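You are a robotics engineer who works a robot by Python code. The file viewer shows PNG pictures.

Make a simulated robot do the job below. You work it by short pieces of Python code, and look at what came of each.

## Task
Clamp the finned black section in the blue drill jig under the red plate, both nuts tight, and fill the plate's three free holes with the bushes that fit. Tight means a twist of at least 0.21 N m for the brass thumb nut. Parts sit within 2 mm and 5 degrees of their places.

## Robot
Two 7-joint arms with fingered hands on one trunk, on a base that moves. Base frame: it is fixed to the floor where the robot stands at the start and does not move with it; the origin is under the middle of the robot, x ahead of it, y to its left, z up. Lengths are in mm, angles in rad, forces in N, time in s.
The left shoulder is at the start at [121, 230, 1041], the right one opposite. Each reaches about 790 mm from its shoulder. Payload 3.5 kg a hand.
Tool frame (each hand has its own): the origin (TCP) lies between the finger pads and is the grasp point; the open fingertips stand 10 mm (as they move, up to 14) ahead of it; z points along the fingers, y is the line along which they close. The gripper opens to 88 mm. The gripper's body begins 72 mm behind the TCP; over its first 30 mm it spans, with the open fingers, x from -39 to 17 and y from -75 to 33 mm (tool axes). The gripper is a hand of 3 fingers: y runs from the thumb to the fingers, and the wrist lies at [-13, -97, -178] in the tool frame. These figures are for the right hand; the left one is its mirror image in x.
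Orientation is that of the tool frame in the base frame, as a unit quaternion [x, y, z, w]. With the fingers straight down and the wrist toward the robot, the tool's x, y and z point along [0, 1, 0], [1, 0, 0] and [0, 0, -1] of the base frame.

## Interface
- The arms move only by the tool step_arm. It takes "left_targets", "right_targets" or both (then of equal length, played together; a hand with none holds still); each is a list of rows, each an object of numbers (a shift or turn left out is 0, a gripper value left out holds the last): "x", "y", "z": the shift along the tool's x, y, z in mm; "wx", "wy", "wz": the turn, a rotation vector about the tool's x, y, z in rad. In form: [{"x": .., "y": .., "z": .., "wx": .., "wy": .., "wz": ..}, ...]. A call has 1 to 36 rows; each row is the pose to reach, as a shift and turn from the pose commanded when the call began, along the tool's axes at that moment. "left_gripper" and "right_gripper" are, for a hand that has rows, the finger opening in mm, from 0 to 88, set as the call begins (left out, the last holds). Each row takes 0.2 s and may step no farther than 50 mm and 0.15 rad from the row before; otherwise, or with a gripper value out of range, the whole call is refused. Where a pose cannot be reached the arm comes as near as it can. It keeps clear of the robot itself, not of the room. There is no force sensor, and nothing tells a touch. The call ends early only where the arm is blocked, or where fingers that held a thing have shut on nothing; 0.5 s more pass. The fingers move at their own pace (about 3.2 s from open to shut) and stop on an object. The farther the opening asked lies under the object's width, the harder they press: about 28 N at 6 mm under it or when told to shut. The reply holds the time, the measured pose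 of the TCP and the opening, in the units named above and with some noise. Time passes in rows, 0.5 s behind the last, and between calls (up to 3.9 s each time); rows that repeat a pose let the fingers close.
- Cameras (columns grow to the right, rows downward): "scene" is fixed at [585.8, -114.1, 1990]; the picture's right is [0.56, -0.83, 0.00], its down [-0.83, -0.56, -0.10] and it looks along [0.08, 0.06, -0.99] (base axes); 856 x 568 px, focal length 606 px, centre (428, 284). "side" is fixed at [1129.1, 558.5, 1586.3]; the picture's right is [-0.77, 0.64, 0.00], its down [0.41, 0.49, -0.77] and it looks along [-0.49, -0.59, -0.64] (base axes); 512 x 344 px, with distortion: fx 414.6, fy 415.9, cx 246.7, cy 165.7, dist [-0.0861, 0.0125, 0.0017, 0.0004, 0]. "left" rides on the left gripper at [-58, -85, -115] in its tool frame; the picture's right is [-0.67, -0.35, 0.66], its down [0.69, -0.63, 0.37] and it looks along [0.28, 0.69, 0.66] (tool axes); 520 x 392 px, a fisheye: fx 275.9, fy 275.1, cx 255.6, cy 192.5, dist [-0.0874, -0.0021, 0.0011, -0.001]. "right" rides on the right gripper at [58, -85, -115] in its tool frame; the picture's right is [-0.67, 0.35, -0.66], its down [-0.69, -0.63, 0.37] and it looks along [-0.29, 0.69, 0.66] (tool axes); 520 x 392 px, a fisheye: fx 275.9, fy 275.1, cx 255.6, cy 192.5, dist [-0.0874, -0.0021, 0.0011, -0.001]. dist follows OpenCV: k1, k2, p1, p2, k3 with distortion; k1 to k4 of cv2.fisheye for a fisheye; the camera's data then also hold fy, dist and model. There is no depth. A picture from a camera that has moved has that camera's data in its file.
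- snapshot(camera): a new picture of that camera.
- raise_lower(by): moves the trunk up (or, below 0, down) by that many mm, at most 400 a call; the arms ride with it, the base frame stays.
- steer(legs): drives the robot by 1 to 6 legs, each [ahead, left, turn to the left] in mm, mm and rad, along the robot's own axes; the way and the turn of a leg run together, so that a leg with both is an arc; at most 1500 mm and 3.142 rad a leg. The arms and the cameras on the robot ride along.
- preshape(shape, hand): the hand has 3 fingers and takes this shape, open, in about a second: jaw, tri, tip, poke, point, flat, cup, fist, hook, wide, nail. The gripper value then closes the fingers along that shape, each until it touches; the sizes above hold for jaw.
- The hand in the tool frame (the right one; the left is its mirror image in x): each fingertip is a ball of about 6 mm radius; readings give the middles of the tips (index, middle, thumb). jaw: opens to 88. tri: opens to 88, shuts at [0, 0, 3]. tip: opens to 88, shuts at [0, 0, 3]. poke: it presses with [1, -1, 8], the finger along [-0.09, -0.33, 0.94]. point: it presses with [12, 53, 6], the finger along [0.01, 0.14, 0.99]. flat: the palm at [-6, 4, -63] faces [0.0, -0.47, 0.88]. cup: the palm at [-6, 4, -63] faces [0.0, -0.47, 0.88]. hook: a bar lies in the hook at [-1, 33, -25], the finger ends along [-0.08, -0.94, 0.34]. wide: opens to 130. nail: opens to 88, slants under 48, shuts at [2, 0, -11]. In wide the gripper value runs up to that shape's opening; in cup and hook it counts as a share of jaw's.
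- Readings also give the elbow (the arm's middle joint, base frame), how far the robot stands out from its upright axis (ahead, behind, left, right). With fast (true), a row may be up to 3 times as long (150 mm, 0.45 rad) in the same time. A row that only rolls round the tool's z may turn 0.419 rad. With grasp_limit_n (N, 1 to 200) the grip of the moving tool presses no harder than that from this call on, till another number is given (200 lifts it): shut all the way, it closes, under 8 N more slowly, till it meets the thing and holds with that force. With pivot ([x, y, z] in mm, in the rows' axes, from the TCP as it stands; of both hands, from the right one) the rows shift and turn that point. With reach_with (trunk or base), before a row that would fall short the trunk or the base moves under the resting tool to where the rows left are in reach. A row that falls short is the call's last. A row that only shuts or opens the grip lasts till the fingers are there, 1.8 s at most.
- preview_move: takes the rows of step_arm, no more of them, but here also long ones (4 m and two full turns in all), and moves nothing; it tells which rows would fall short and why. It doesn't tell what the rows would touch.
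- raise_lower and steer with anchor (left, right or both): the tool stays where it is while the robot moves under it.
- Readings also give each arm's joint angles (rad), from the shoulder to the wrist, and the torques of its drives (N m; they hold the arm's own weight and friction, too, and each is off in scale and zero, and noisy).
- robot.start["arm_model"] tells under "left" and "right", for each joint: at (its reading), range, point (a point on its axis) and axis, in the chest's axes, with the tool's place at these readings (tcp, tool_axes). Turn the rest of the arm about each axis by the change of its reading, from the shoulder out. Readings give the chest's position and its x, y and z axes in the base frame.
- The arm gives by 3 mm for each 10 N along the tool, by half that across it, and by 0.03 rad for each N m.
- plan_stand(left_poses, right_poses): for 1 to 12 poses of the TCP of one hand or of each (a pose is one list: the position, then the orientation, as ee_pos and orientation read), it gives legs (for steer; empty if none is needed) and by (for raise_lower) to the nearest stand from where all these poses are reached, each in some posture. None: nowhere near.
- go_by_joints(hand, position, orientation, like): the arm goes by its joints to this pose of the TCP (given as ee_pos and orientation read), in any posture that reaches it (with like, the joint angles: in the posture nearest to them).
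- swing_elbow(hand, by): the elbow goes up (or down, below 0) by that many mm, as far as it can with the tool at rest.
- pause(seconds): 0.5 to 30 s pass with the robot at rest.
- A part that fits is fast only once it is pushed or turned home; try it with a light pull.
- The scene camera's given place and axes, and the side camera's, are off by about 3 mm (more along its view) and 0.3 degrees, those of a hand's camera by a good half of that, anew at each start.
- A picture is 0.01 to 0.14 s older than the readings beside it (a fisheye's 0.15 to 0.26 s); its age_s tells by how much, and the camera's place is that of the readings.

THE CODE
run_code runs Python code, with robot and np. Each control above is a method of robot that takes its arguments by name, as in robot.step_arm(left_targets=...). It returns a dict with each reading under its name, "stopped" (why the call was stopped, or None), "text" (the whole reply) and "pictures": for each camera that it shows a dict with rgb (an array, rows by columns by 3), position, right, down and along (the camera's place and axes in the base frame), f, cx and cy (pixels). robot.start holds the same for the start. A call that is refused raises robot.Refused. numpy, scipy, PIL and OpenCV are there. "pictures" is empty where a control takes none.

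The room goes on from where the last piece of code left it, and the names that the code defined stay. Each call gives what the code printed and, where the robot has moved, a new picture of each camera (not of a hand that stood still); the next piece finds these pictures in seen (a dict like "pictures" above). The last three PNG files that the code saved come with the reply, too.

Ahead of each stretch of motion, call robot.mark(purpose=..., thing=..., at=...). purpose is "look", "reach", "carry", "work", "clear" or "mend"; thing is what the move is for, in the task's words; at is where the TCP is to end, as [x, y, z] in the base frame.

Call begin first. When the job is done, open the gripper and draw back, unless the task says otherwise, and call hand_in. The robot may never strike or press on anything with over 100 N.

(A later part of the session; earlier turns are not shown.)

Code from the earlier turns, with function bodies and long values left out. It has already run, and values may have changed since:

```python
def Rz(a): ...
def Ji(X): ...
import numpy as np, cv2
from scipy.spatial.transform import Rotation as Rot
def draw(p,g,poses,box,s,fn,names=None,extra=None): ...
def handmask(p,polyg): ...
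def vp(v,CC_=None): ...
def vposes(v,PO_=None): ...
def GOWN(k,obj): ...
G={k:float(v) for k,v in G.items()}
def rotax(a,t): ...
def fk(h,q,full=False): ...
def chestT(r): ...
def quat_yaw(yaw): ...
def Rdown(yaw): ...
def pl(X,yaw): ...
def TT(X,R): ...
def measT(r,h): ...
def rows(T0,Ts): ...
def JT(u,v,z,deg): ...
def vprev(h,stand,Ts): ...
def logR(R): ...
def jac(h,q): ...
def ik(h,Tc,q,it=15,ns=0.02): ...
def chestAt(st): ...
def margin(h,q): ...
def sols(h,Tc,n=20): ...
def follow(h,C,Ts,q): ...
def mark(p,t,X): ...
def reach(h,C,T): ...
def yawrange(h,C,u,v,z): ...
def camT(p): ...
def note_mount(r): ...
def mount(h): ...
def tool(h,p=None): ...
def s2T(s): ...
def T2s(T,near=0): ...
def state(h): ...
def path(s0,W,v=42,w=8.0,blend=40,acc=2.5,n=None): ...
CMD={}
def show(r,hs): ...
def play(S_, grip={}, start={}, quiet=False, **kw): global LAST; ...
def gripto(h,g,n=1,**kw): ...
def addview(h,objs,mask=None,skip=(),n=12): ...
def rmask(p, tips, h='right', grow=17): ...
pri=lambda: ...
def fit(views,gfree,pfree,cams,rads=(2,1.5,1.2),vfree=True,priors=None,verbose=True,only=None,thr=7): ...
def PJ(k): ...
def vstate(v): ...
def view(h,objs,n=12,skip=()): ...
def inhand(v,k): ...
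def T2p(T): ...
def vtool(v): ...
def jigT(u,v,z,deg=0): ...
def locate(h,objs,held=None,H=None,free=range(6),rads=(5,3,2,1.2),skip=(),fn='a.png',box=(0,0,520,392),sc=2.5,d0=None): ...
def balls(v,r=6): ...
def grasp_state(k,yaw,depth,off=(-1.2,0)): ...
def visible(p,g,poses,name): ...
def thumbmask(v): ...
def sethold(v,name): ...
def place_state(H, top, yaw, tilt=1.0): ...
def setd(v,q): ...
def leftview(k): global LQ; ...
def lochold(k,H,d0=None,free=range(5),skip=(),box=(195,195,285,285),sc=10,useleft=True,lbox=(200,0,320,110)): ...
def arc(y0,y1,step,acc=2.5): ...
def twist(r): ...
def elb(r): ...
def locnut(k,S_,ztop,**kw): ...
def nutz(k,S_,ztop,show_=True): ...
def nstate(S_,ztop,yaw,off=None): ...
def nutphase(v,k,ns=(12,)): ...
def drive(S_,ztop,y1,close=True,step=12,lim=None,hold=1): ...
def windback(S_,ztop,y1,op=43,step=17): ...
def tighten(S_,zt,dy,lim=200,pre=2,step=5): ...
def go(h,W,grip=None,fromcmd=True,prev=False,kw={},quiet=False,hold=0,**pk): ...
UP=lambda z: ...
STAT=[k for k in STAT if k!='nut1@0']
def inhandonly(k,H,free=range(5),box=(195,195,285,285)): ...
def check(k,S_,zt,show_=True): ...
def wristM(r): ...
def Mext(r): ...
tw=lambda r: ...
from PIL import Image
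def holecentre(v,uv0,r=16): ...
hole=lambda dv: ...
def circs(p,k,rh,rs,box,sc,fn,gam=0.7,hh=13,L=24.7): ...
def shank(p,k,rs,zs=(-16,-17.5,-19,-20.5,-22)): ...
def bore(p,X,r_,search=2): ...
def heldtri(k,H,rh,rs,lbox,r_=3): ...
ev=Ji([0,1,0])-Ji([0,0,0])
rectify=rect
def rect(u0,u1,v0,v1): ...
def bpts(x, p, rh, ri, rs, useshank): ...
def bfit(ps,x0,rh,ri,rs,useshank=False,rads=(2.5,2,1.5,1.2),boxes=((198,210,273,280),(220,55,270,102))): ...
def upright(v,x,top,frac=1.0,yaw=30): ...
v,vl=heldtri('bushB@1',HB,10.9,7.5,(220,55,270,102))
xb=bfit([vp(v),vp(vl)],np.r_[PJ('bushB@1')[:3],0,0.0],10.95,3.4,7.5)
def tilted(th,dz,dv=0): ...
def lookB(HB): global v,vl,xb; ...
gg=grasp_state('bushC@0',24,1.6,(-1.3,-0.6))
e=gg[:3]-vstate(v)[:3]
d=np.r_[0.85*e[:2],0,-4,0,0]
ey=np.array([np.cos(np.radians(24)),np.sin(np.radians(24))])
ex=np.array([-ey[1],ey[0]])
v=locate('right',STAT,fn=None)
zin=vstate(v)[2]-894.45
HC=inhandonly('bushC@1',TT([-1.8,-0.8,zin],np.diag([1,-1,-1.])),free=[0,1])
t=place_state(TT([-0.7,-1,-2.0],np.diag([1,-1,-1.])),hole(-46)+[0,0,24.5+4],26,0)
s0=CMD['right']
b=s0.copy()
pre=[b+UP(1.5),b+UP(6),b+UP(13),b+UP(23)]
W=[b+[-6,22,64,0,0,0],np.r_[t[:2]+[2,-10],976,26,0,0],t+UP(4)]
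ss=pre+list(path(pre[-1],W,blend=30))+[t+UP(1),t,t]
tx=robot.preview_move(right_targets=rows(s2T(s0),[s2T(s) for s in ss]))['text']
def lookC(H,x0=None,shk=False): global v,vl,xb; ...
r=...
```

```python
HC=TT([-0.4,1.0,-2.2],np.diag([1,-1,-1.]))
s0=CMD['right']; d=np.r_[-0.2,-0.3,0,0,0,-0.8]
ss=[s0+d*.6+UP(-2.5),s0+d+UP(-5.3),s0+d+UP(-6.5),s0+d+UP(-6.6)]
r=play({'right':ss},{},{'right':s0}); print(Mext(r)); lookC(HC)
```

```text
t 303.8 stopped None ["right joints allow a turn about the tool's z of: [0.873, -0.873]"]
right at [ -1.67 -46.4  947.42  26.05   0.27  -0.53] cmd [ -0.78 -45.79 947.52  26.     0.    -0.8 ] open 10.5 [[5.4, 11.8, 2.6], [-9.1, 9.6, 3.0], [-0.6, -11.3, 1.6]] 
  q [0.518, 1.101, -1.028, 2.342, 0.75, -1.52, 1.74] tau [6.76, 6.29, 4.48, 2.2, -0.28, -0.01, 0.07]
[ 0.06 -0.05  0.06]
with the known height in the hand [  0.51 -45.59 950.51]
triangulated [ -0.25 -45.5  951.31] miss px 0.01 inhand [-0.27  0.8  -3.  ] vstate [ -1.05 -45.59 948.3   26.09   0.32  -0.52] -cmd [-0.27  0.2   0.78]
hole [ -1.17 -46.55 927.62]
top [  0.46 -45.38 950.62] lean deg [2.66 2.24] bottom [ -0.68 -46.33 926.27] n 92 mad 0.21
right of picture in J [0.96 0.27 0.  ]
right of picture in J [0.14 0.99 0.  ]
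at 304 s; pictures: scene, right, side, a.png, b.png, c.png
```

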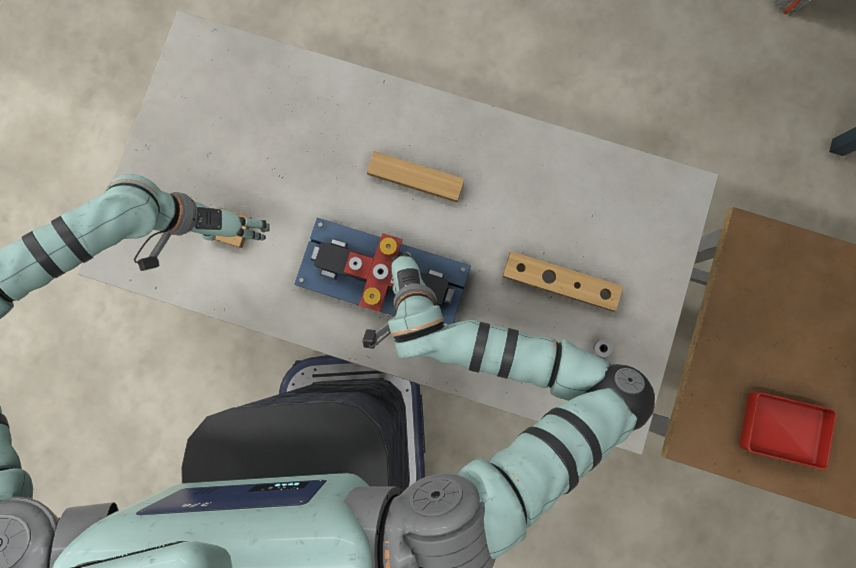

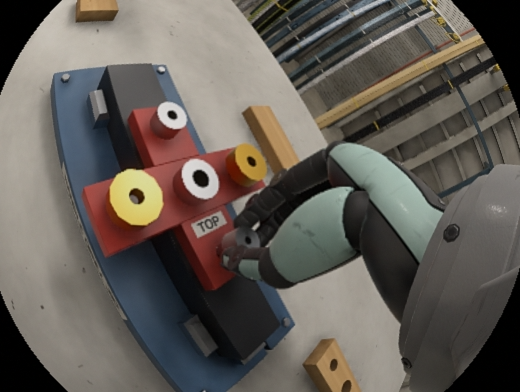

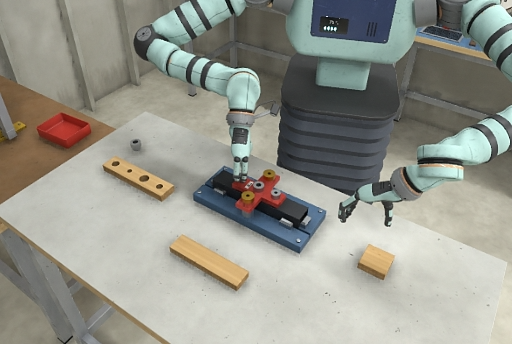

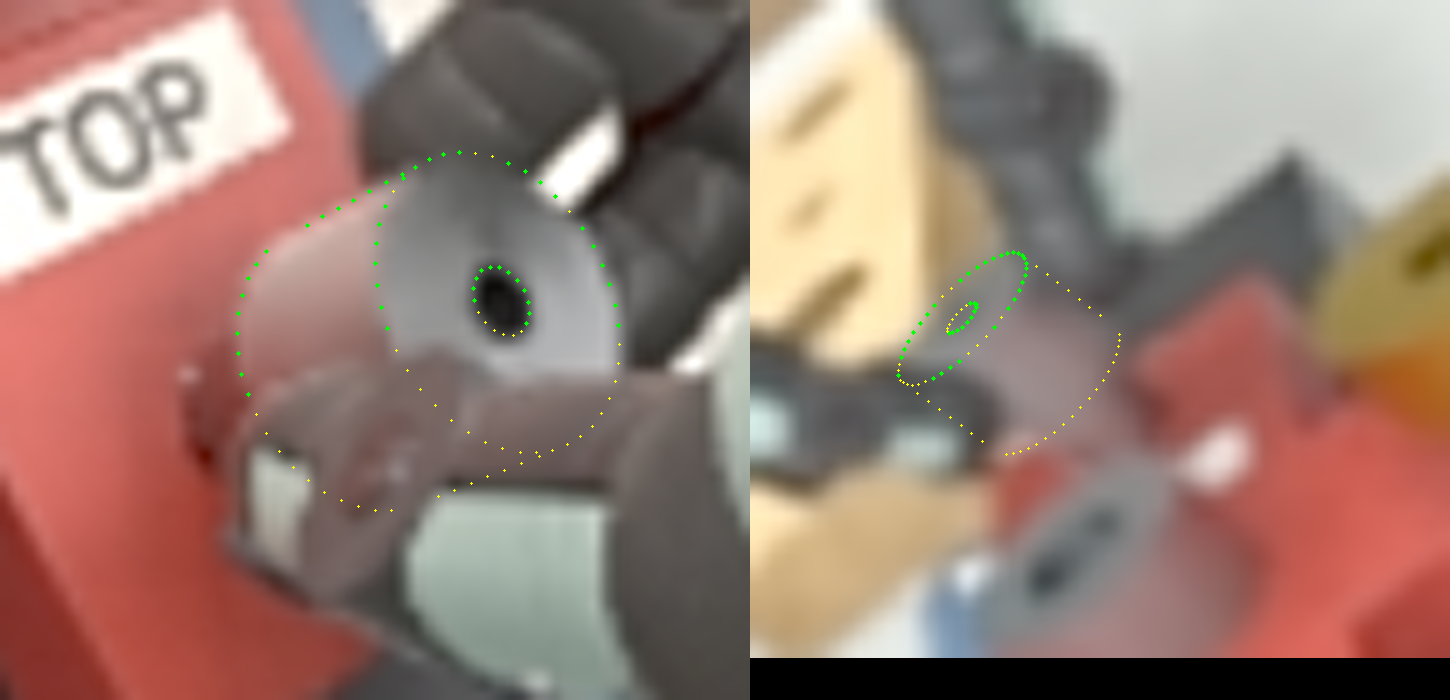

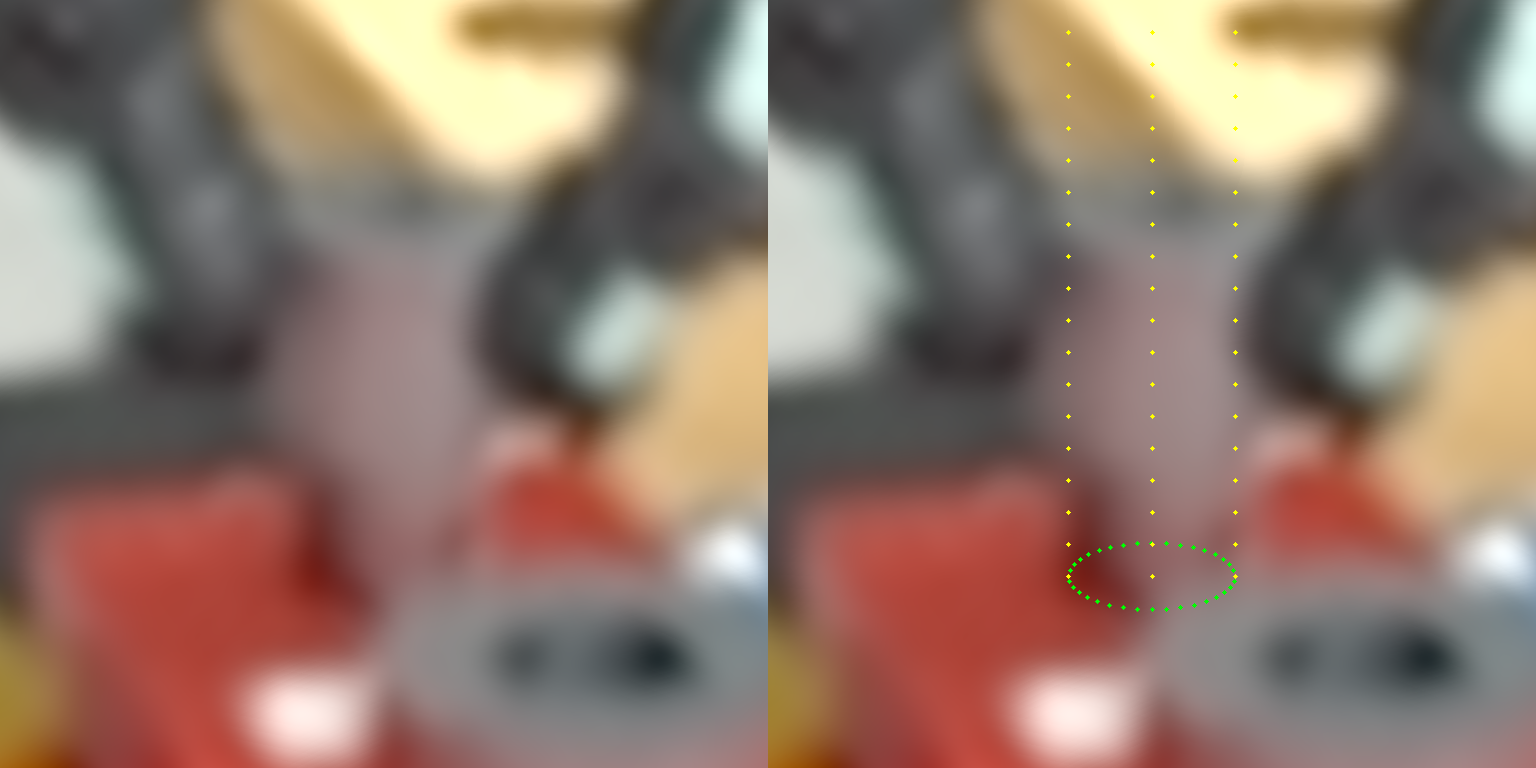

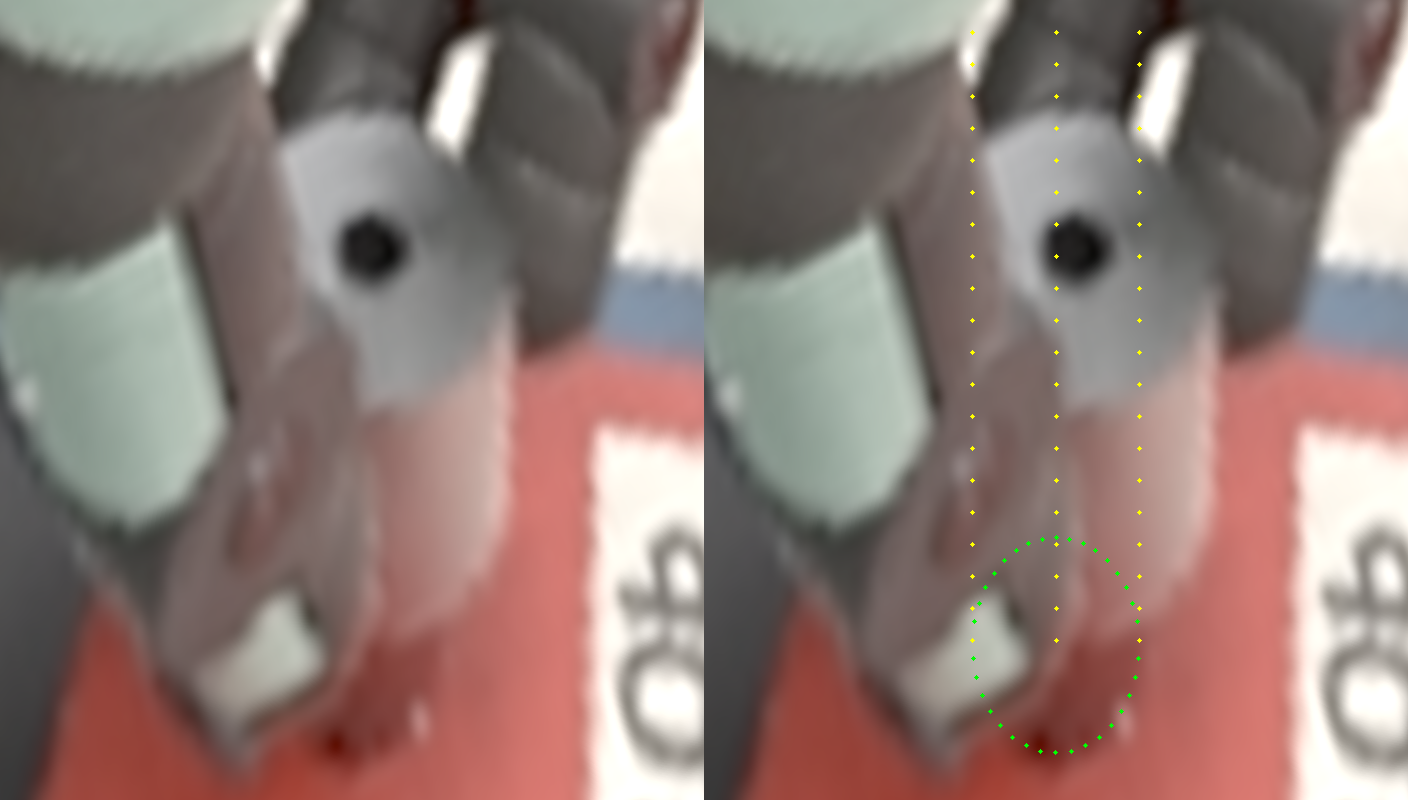

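```python
s0=CMD['right']; d=np.r_[-1.05,-0.95,0,0,0.6,-0.9]
ss=[s0+d*.8,s0+d+UP(-0.3),s0+d+UP(-1.2),s0+d+UP(-2.4),s0+d+UP(-3.5),s0+d+UP(-3.8)]
r=play({'right':ss},{},{'right':s0}); print(Mext(r)); lookC(HC)
```

```text
t 305.2 stopped None ["right joints allow a turn about the tool's z of: [1.396, -0.873]"]
right at [ -2.05 -46.88 946.4   26.05   0.59  -1.66] cmd [ -1.83 -46.74 943.72  26.     0.6   -1.7 ] open 10.8 [[5.4, 11.8, 2.6], [-9.1, 9.6, 3.0], [-0.6, -11.3, 1.6]] 
  q [0.513, 1.101, -1.049, 2.344, 0.705, -1.511, 1.756] tau [4.97, 4.96, 1.83, 1.34, 0.42, 0.29, -0.01]
[ 0.77  0.12 -0.17]
with the known height in the hand [ -0.23 -46.74 949.73]
triangulated [ -1.25 -46.63 950.78] miss px 0.33 inhand [-0.35  1.25 -3.24] vstate [ -2.44 -46.83 947.51  26.06   0.64  -1.54] -cmd [-0.61 -0.09  3.79]
hole [ -1.17 -46.55 927.62]
top [ -1.67 -46.7  951.08] lean deg [-0.49 -0.78] bottom [ -1.46 -46.37 926.69] n 92 mad 0.21
right of picture in J [0.96 0.27 0.  ]
right of picture in J [0.11 0.99 0.  ]
at 305 s; pictures: scene, side, a.png, b.png, c.png
```

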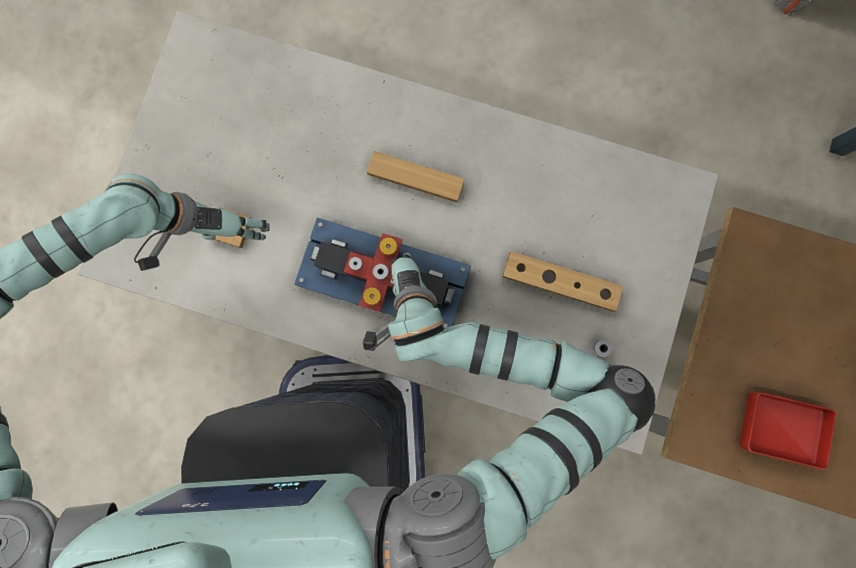

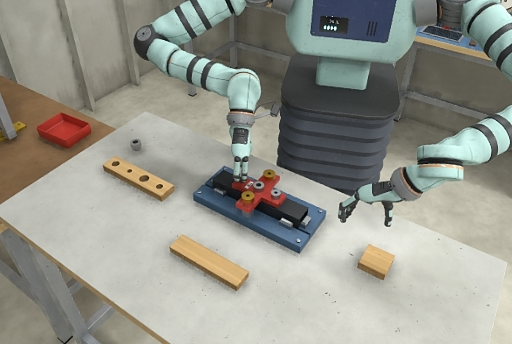

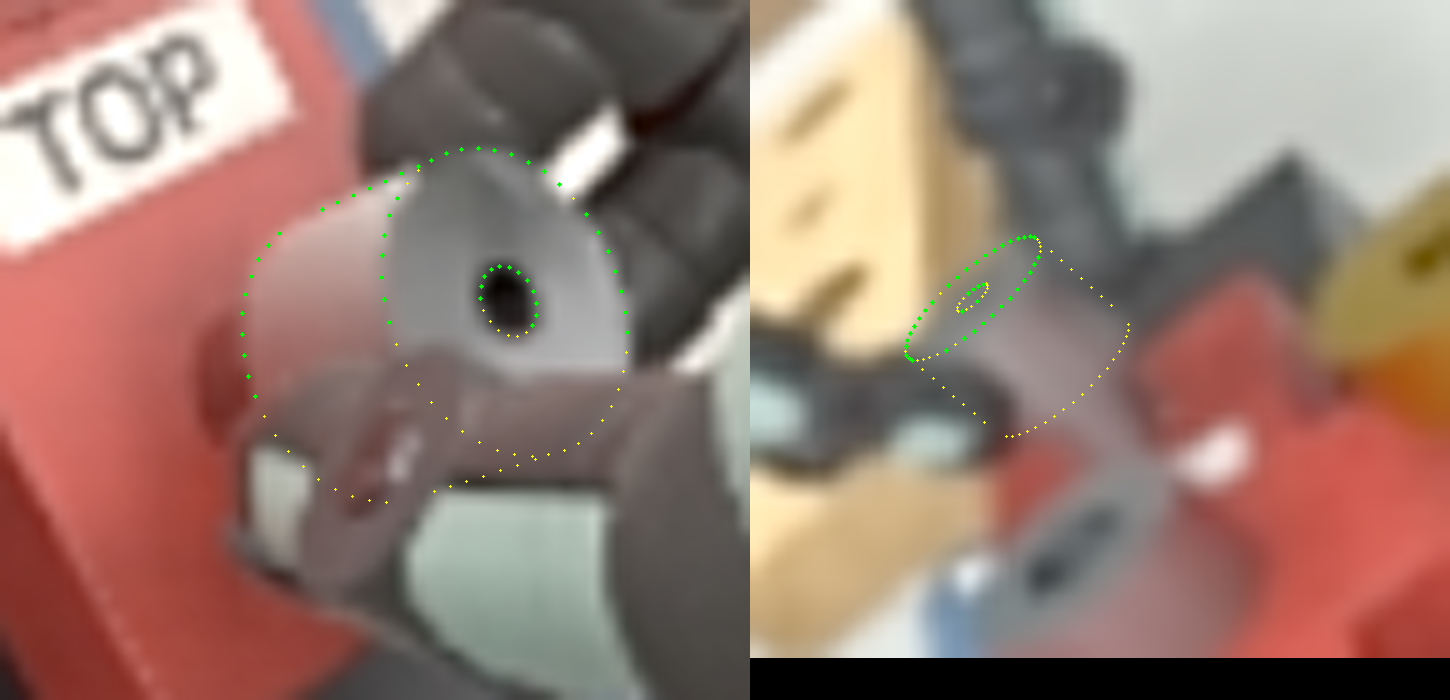

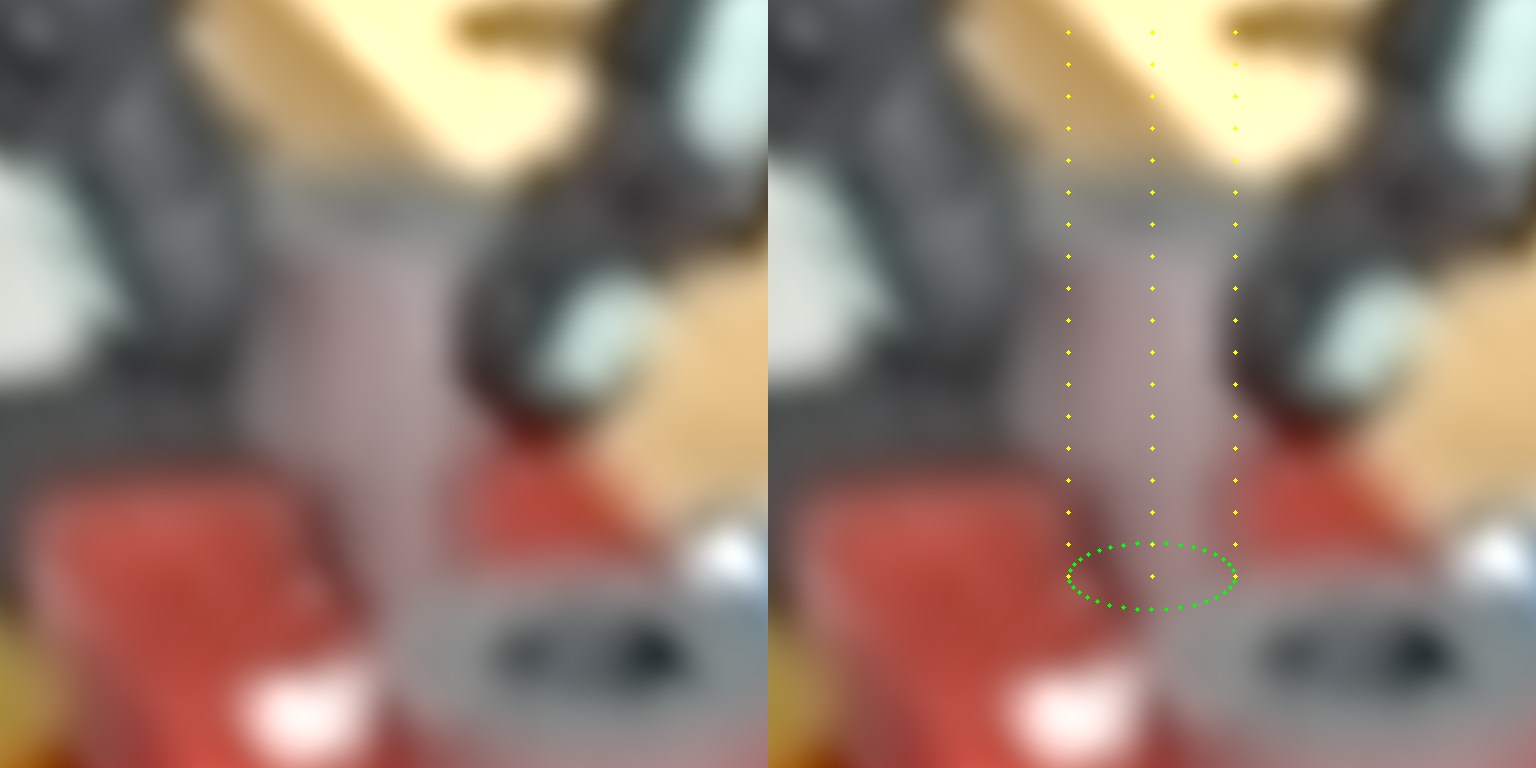

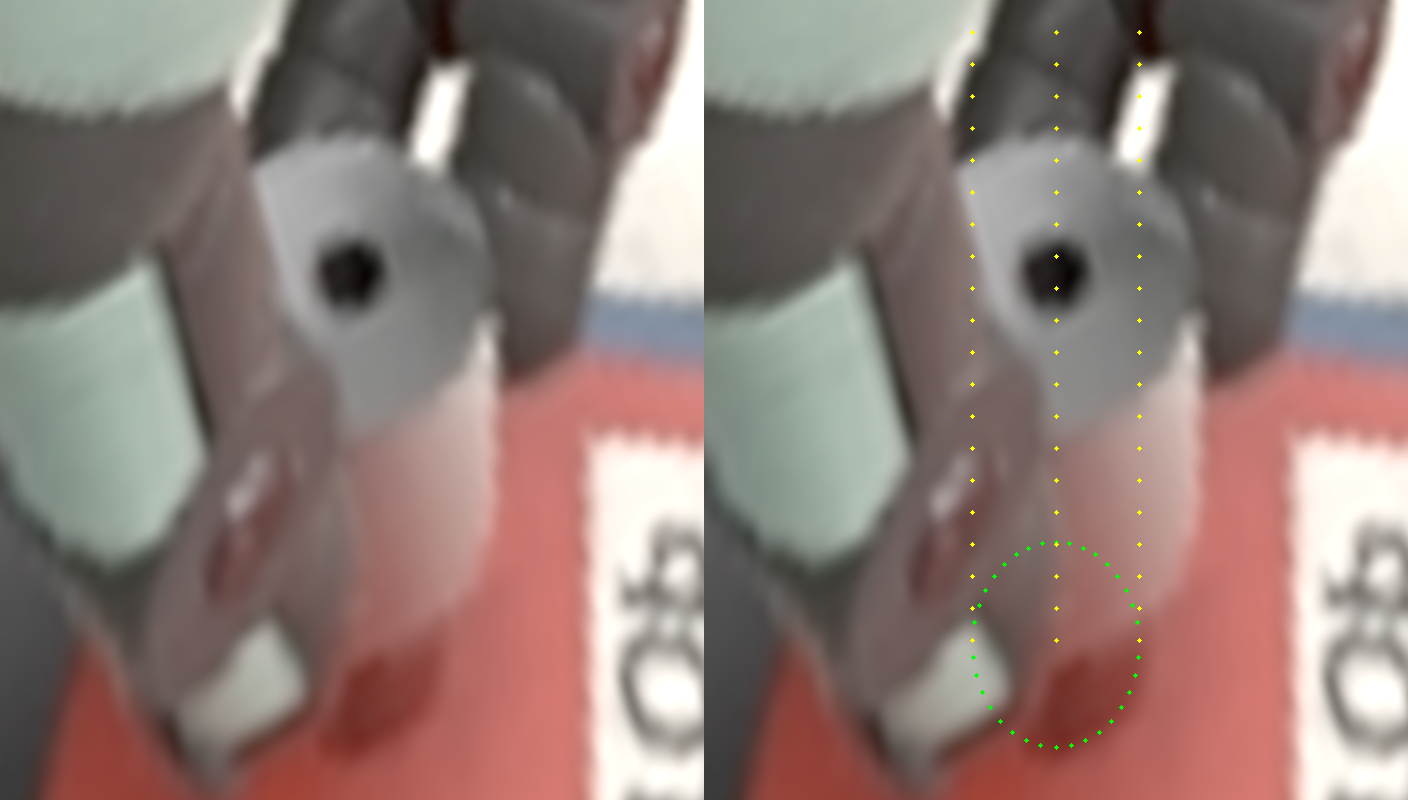

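```python
s0=CMD['right']; piv=Ji([-1.3,-46.5,927.6])-[0,0,3.0]
def rocked(th,du,dz,dv=0):
    R=Rot.from_rotvec(ev*np.radians(th)).as_matrix()
    return T2s(TT(piv+[0,0,dz],R)@TT(-piv,np.eye(3))@s2T(s0),26)+[du,dv,0,0,0,0]
ss=[rocked(1.2,0,1.6),rocked(3.0,0.4,1.7),rocked(4.2,1.0,1.5),rocked(4.0,1.5,1.3),rocked(2.6,1.4,1.1),rocked(1.3,1.0,0.8),rocked(0.6,0.5,0.6),rocked(0.6,0.4,0.6)]
print(np.round(ss,2))
mark('work','bush for the right hole',Ji(ss[-1][:3]+[0,0,-7]))
r=play({'right':ss},{},{'right':s0}); print(Mext(r)); HC=TT([-0.4,1.0,-2.9],np.diag([1,-1,-1.])); lookC(HC)
```

```text
[[ -1.43 -46.74 945.32  25.99   0.6   -0.5 ]
 [ -0.43 -46.74 945.42  25.98   0.6    1.3 ]
 [  0.57 -46.74 945.2   25.98   0.6    2.5 ]
 [  1.   -46.74 945.01  25.98   0.6    2.3 ]
 [  0.44 -46.74 944.82  25.99   0.6    0.9 ]
 [ -0.4  -46.74 944.52  25.99   0.6   -0.4 ]
 [ -1.13 -46.74 944.32  26.     0.6   -1.1 ]
 [ -1.23 -46.74 944.32  26.     0.6   -1.1 ]]
t 306.8 stopped None ["right joints allow a turn about the tool's z of: [1.396, -0.873]"]
right at [ -2.34 -47.13 944.63  26.07   0.66  -1.3 ] cmd [ -1.23 -46.74 944.32  26.     0.6   -1.1 ] open 11.4 [[6.5, 11.1, 2.0], [-10.2, 9.6, 2.8], [-0.6, -11.3, 1.6]] 
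  q [0.513, 1.101, -1.044, 2.339, 0.716, -1.504, 1.749] tau [4.93, 5.29, 2.76, 1.58, -0.06, 0.08, 0.06]
[0.28 0.01 0.01]
with the known height in the hand [  1.08 -46.67 949.27]
triangulated [ -0.67 -46.46 951.12] miss px 0.22 inhand [-0.37  0.76 -4.75] vstate [ -1.48 -46.4  946.36  25.98   0.7   -0.41] -cmd [-0.25  0.33  2.04]
hole [ -1.17 -46.55 927.62]
top [ -1.73 -46.45 952.27] lean deg [3.19 0.35] bottom [ -3.09 -46.6  927.91] n 101 mad 0.23
right of picture in J [0.96 0.27 0.  ]
right of picture in J [0.12 0.99 0.  ]
at 307 s; pictures: scene, side, a.png, b.png, c.png
```

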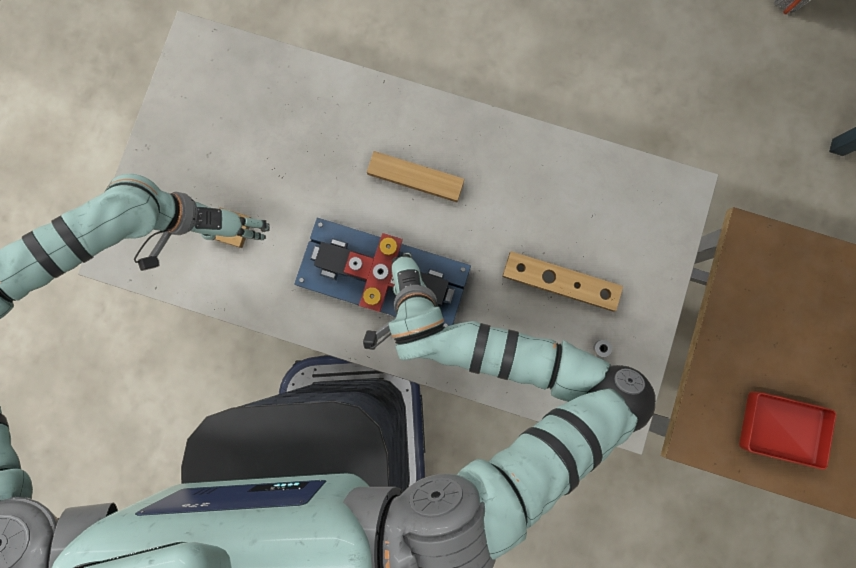

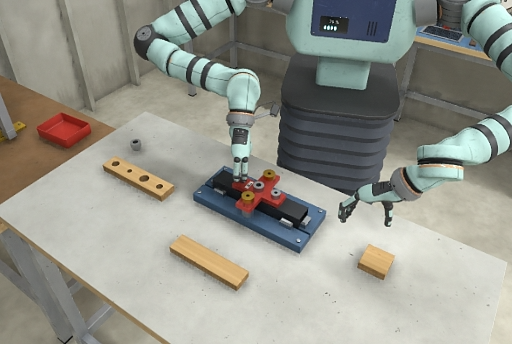

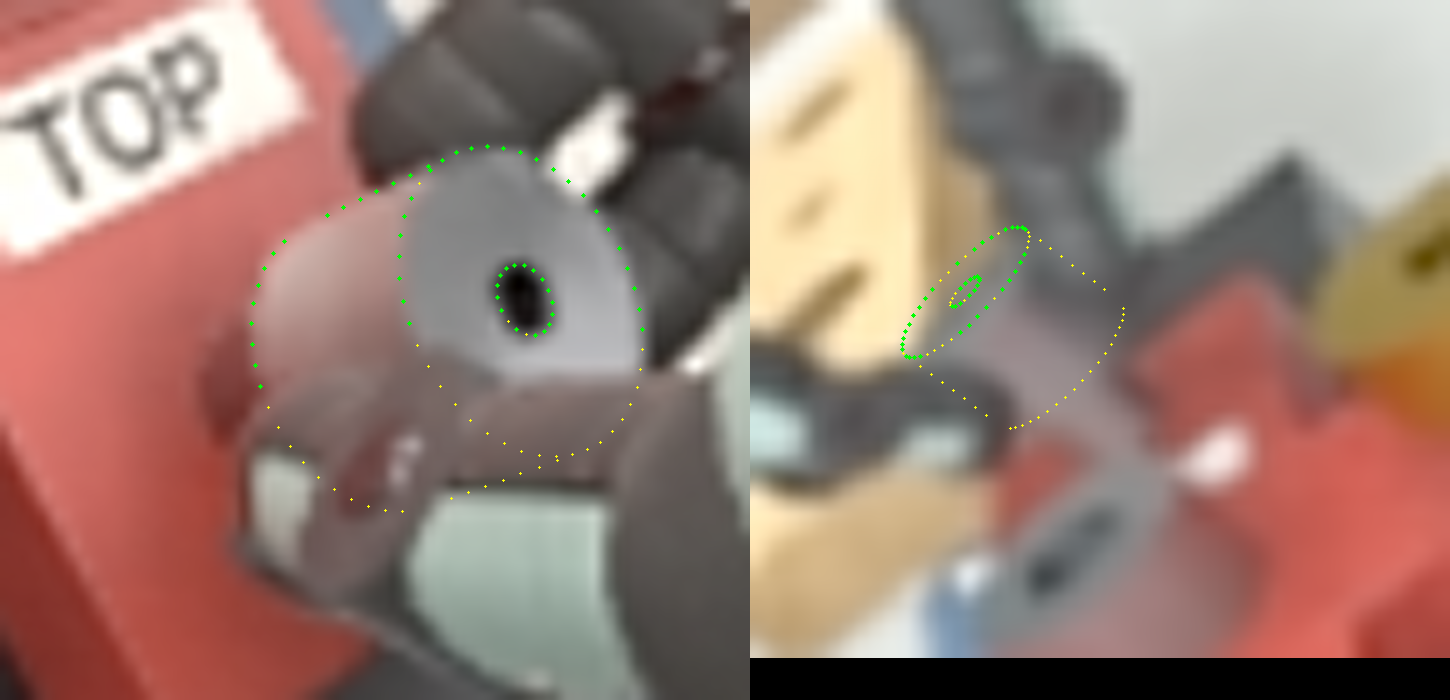

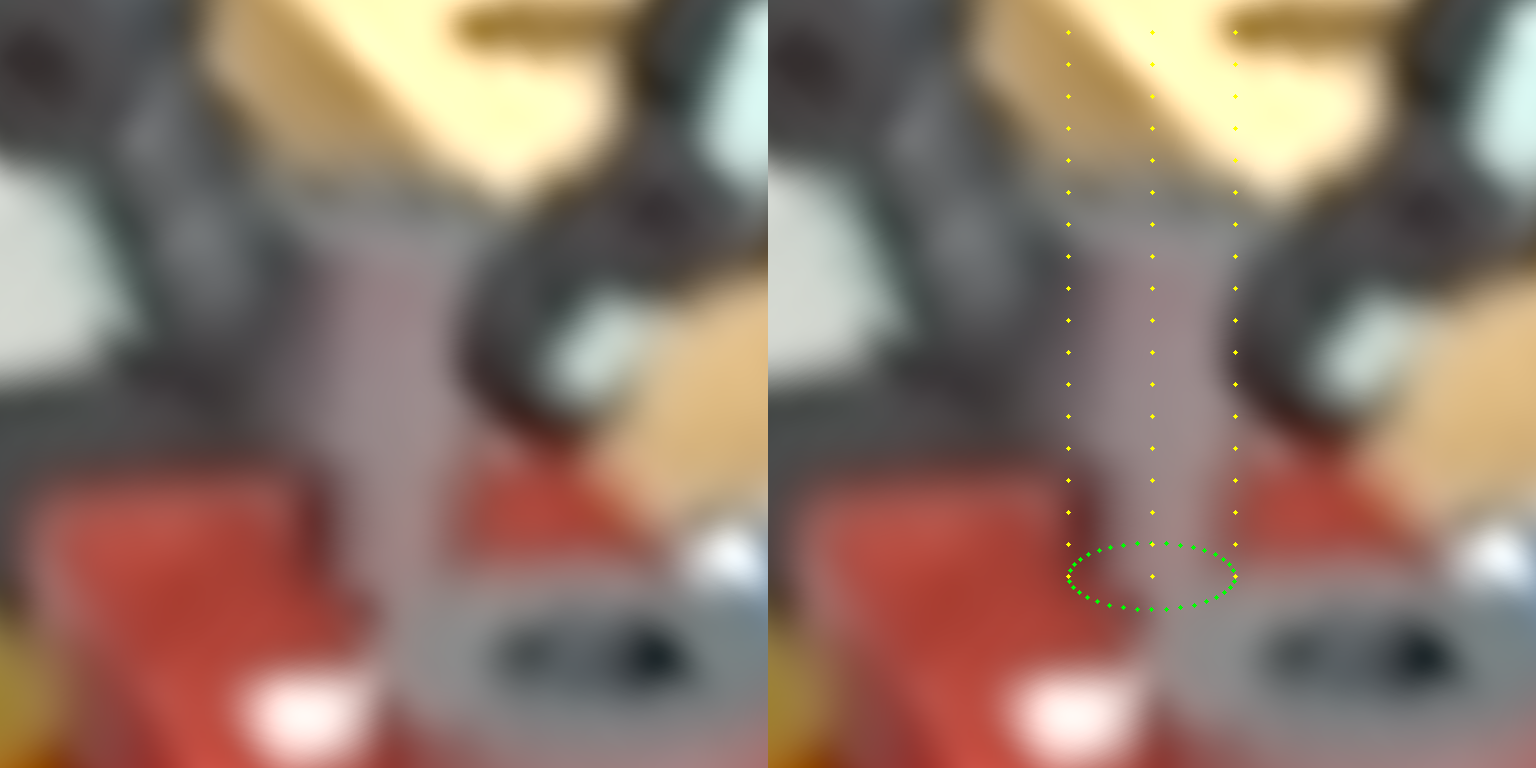

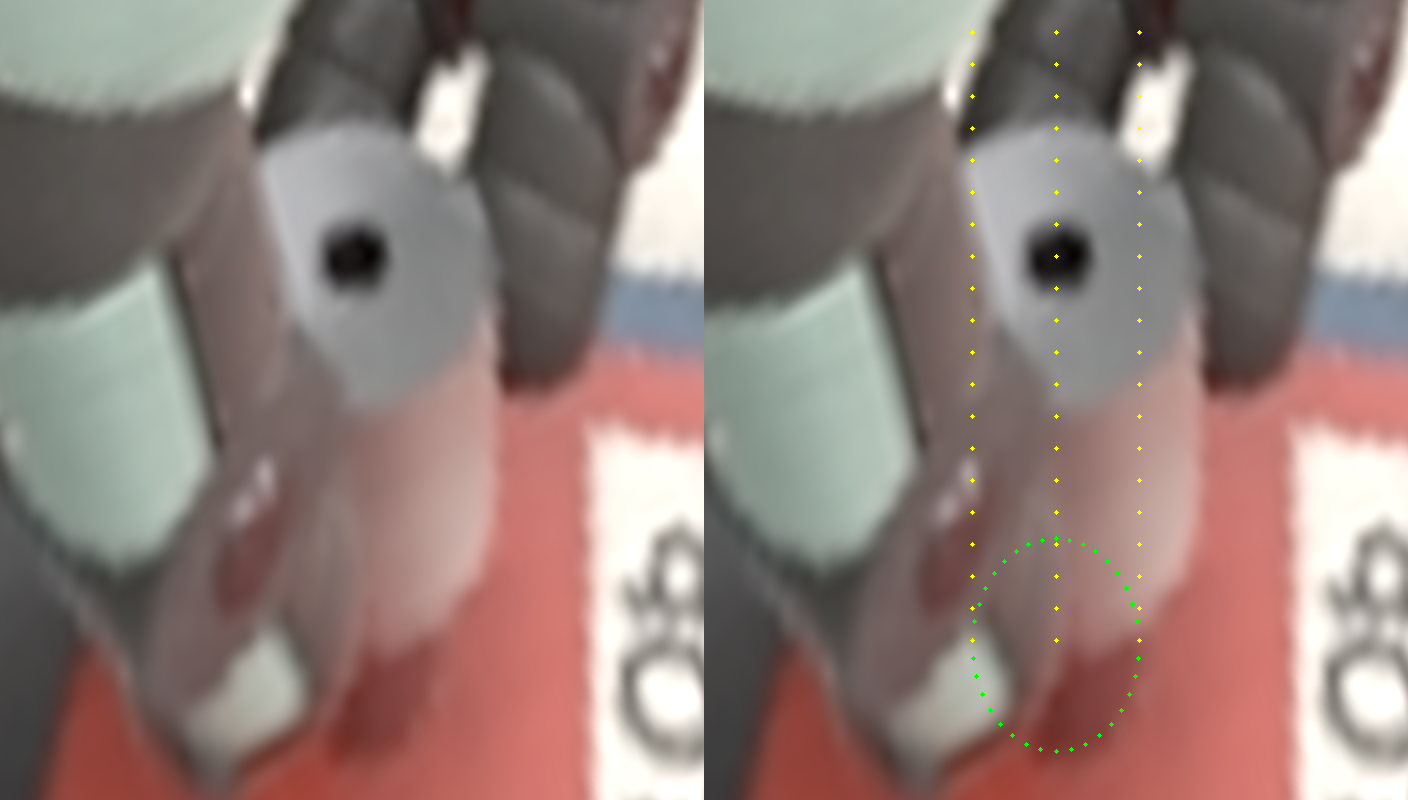

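```python
s0=CMD['right']; piv=Ji([-0.95,-46.85,925.6])
def twisted(a,dz,th=-1.6):
    R=Rz(np.radians(a))@Rot.from_rotvec(ev*np.radians(th)).as_matrix()
    return T2s(TT(piv+[0,0,dz],R)@TT(-piv,np.eye(3))@s2T(s0),26+a)
ss=[twisted(2,0,-1),twisted(7,0),twisted(14,-.1),twisted(21,-.3),twisted(28,-.5),twisted(33,-.7),twisted(35,-.9),twisted(35,-.9)]
print(np.round(ss,2))
tx=robot.preview_move(right_targets=rows(s2T(s0),[s2T(s) for s in ss+[ss[-1]+UP(-9)]]))['text']; print(tx)
if tx.startswith('every'):
    r=play({'right':ss},{},{'right':s0}); print(Mext(r)); HC=TT([-0.4,1.0,-4.5],np.diag([1,-1,-1.])); lookC(HC)
```

```text
[[ -1.56 -46.76 944.31  28.     0.67  -2.08]
 [ -1.76 -46.84 944.3   33.01   0.92  -2.61]
 [ -1.76 -46.93 944.2   40.01   1.24  -2.47]
 [ -1.74 -47.03 944.    47.01   1.53  -2.31]
 [ -1.71 -47.13 943.8   54.01   1.8   -2.1 ]
 [ -1.69 -47.19 943.6   59.01   1.97  -1.94]
 [ -1.67 -47.22 943.4   61.01   2.04  -1.87]
 [ -1.67 -47.22 943.4   61.01   2.04  -1.87]]
every row is in reach
right fingertips at the last pose, as now bent (base frame): [[656.0, -3.0, 931.0], [672.0, -7.0, 931.0], [657.0, -25.0, 931.0]]
t 308.6 stopped None ["right joints allow a turn about the tool's z of: [1.571, -0.349]"]
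right at [ -0.97 -47.09 946.14  60.84   2.22  -2.09] cmd [ -1.67 -47.22 943.4   61.01   2.04  -1.87] open 11.4 [[6.5, 11.1, 2.0], [-10.2, 9.6, 2.8], [-0.6, -11.3, 1.6]] 
  q [0.658, 1.304, -1.201, 2.248, 0.752, -0.766, 0.953] tau [7.03, 6.98, 4.06, 0.57, -0.21, 0.19, -0.04]
[ 0.01 -0.05 -0.07]
with the known height in the hand [ -0.46 -46.1  949.99]
triangulated [  0.33 -45.69 949.14] miss px 1.50 inhand [-1.33  1.91 -3.59] vstate [ -1.65 -46.54 945.44  60.05   2.09  -2.01] -cmd [0.03 0.68 2.04]
hole [ -1.17 -46.55 927.62]
top [ -0.85 -46.41 950.8 ] lean deg [1.31 0.17] bottom [ -1.41 -46.48 926.4 ] n 87 mad 0.20
right of picture in J [0.96 0.27 0.  ]
right of picture in J [-0.46  0.89  0.  ]
at 309 s; pictures: scene, right, side, a.png, b.png, c.png
```

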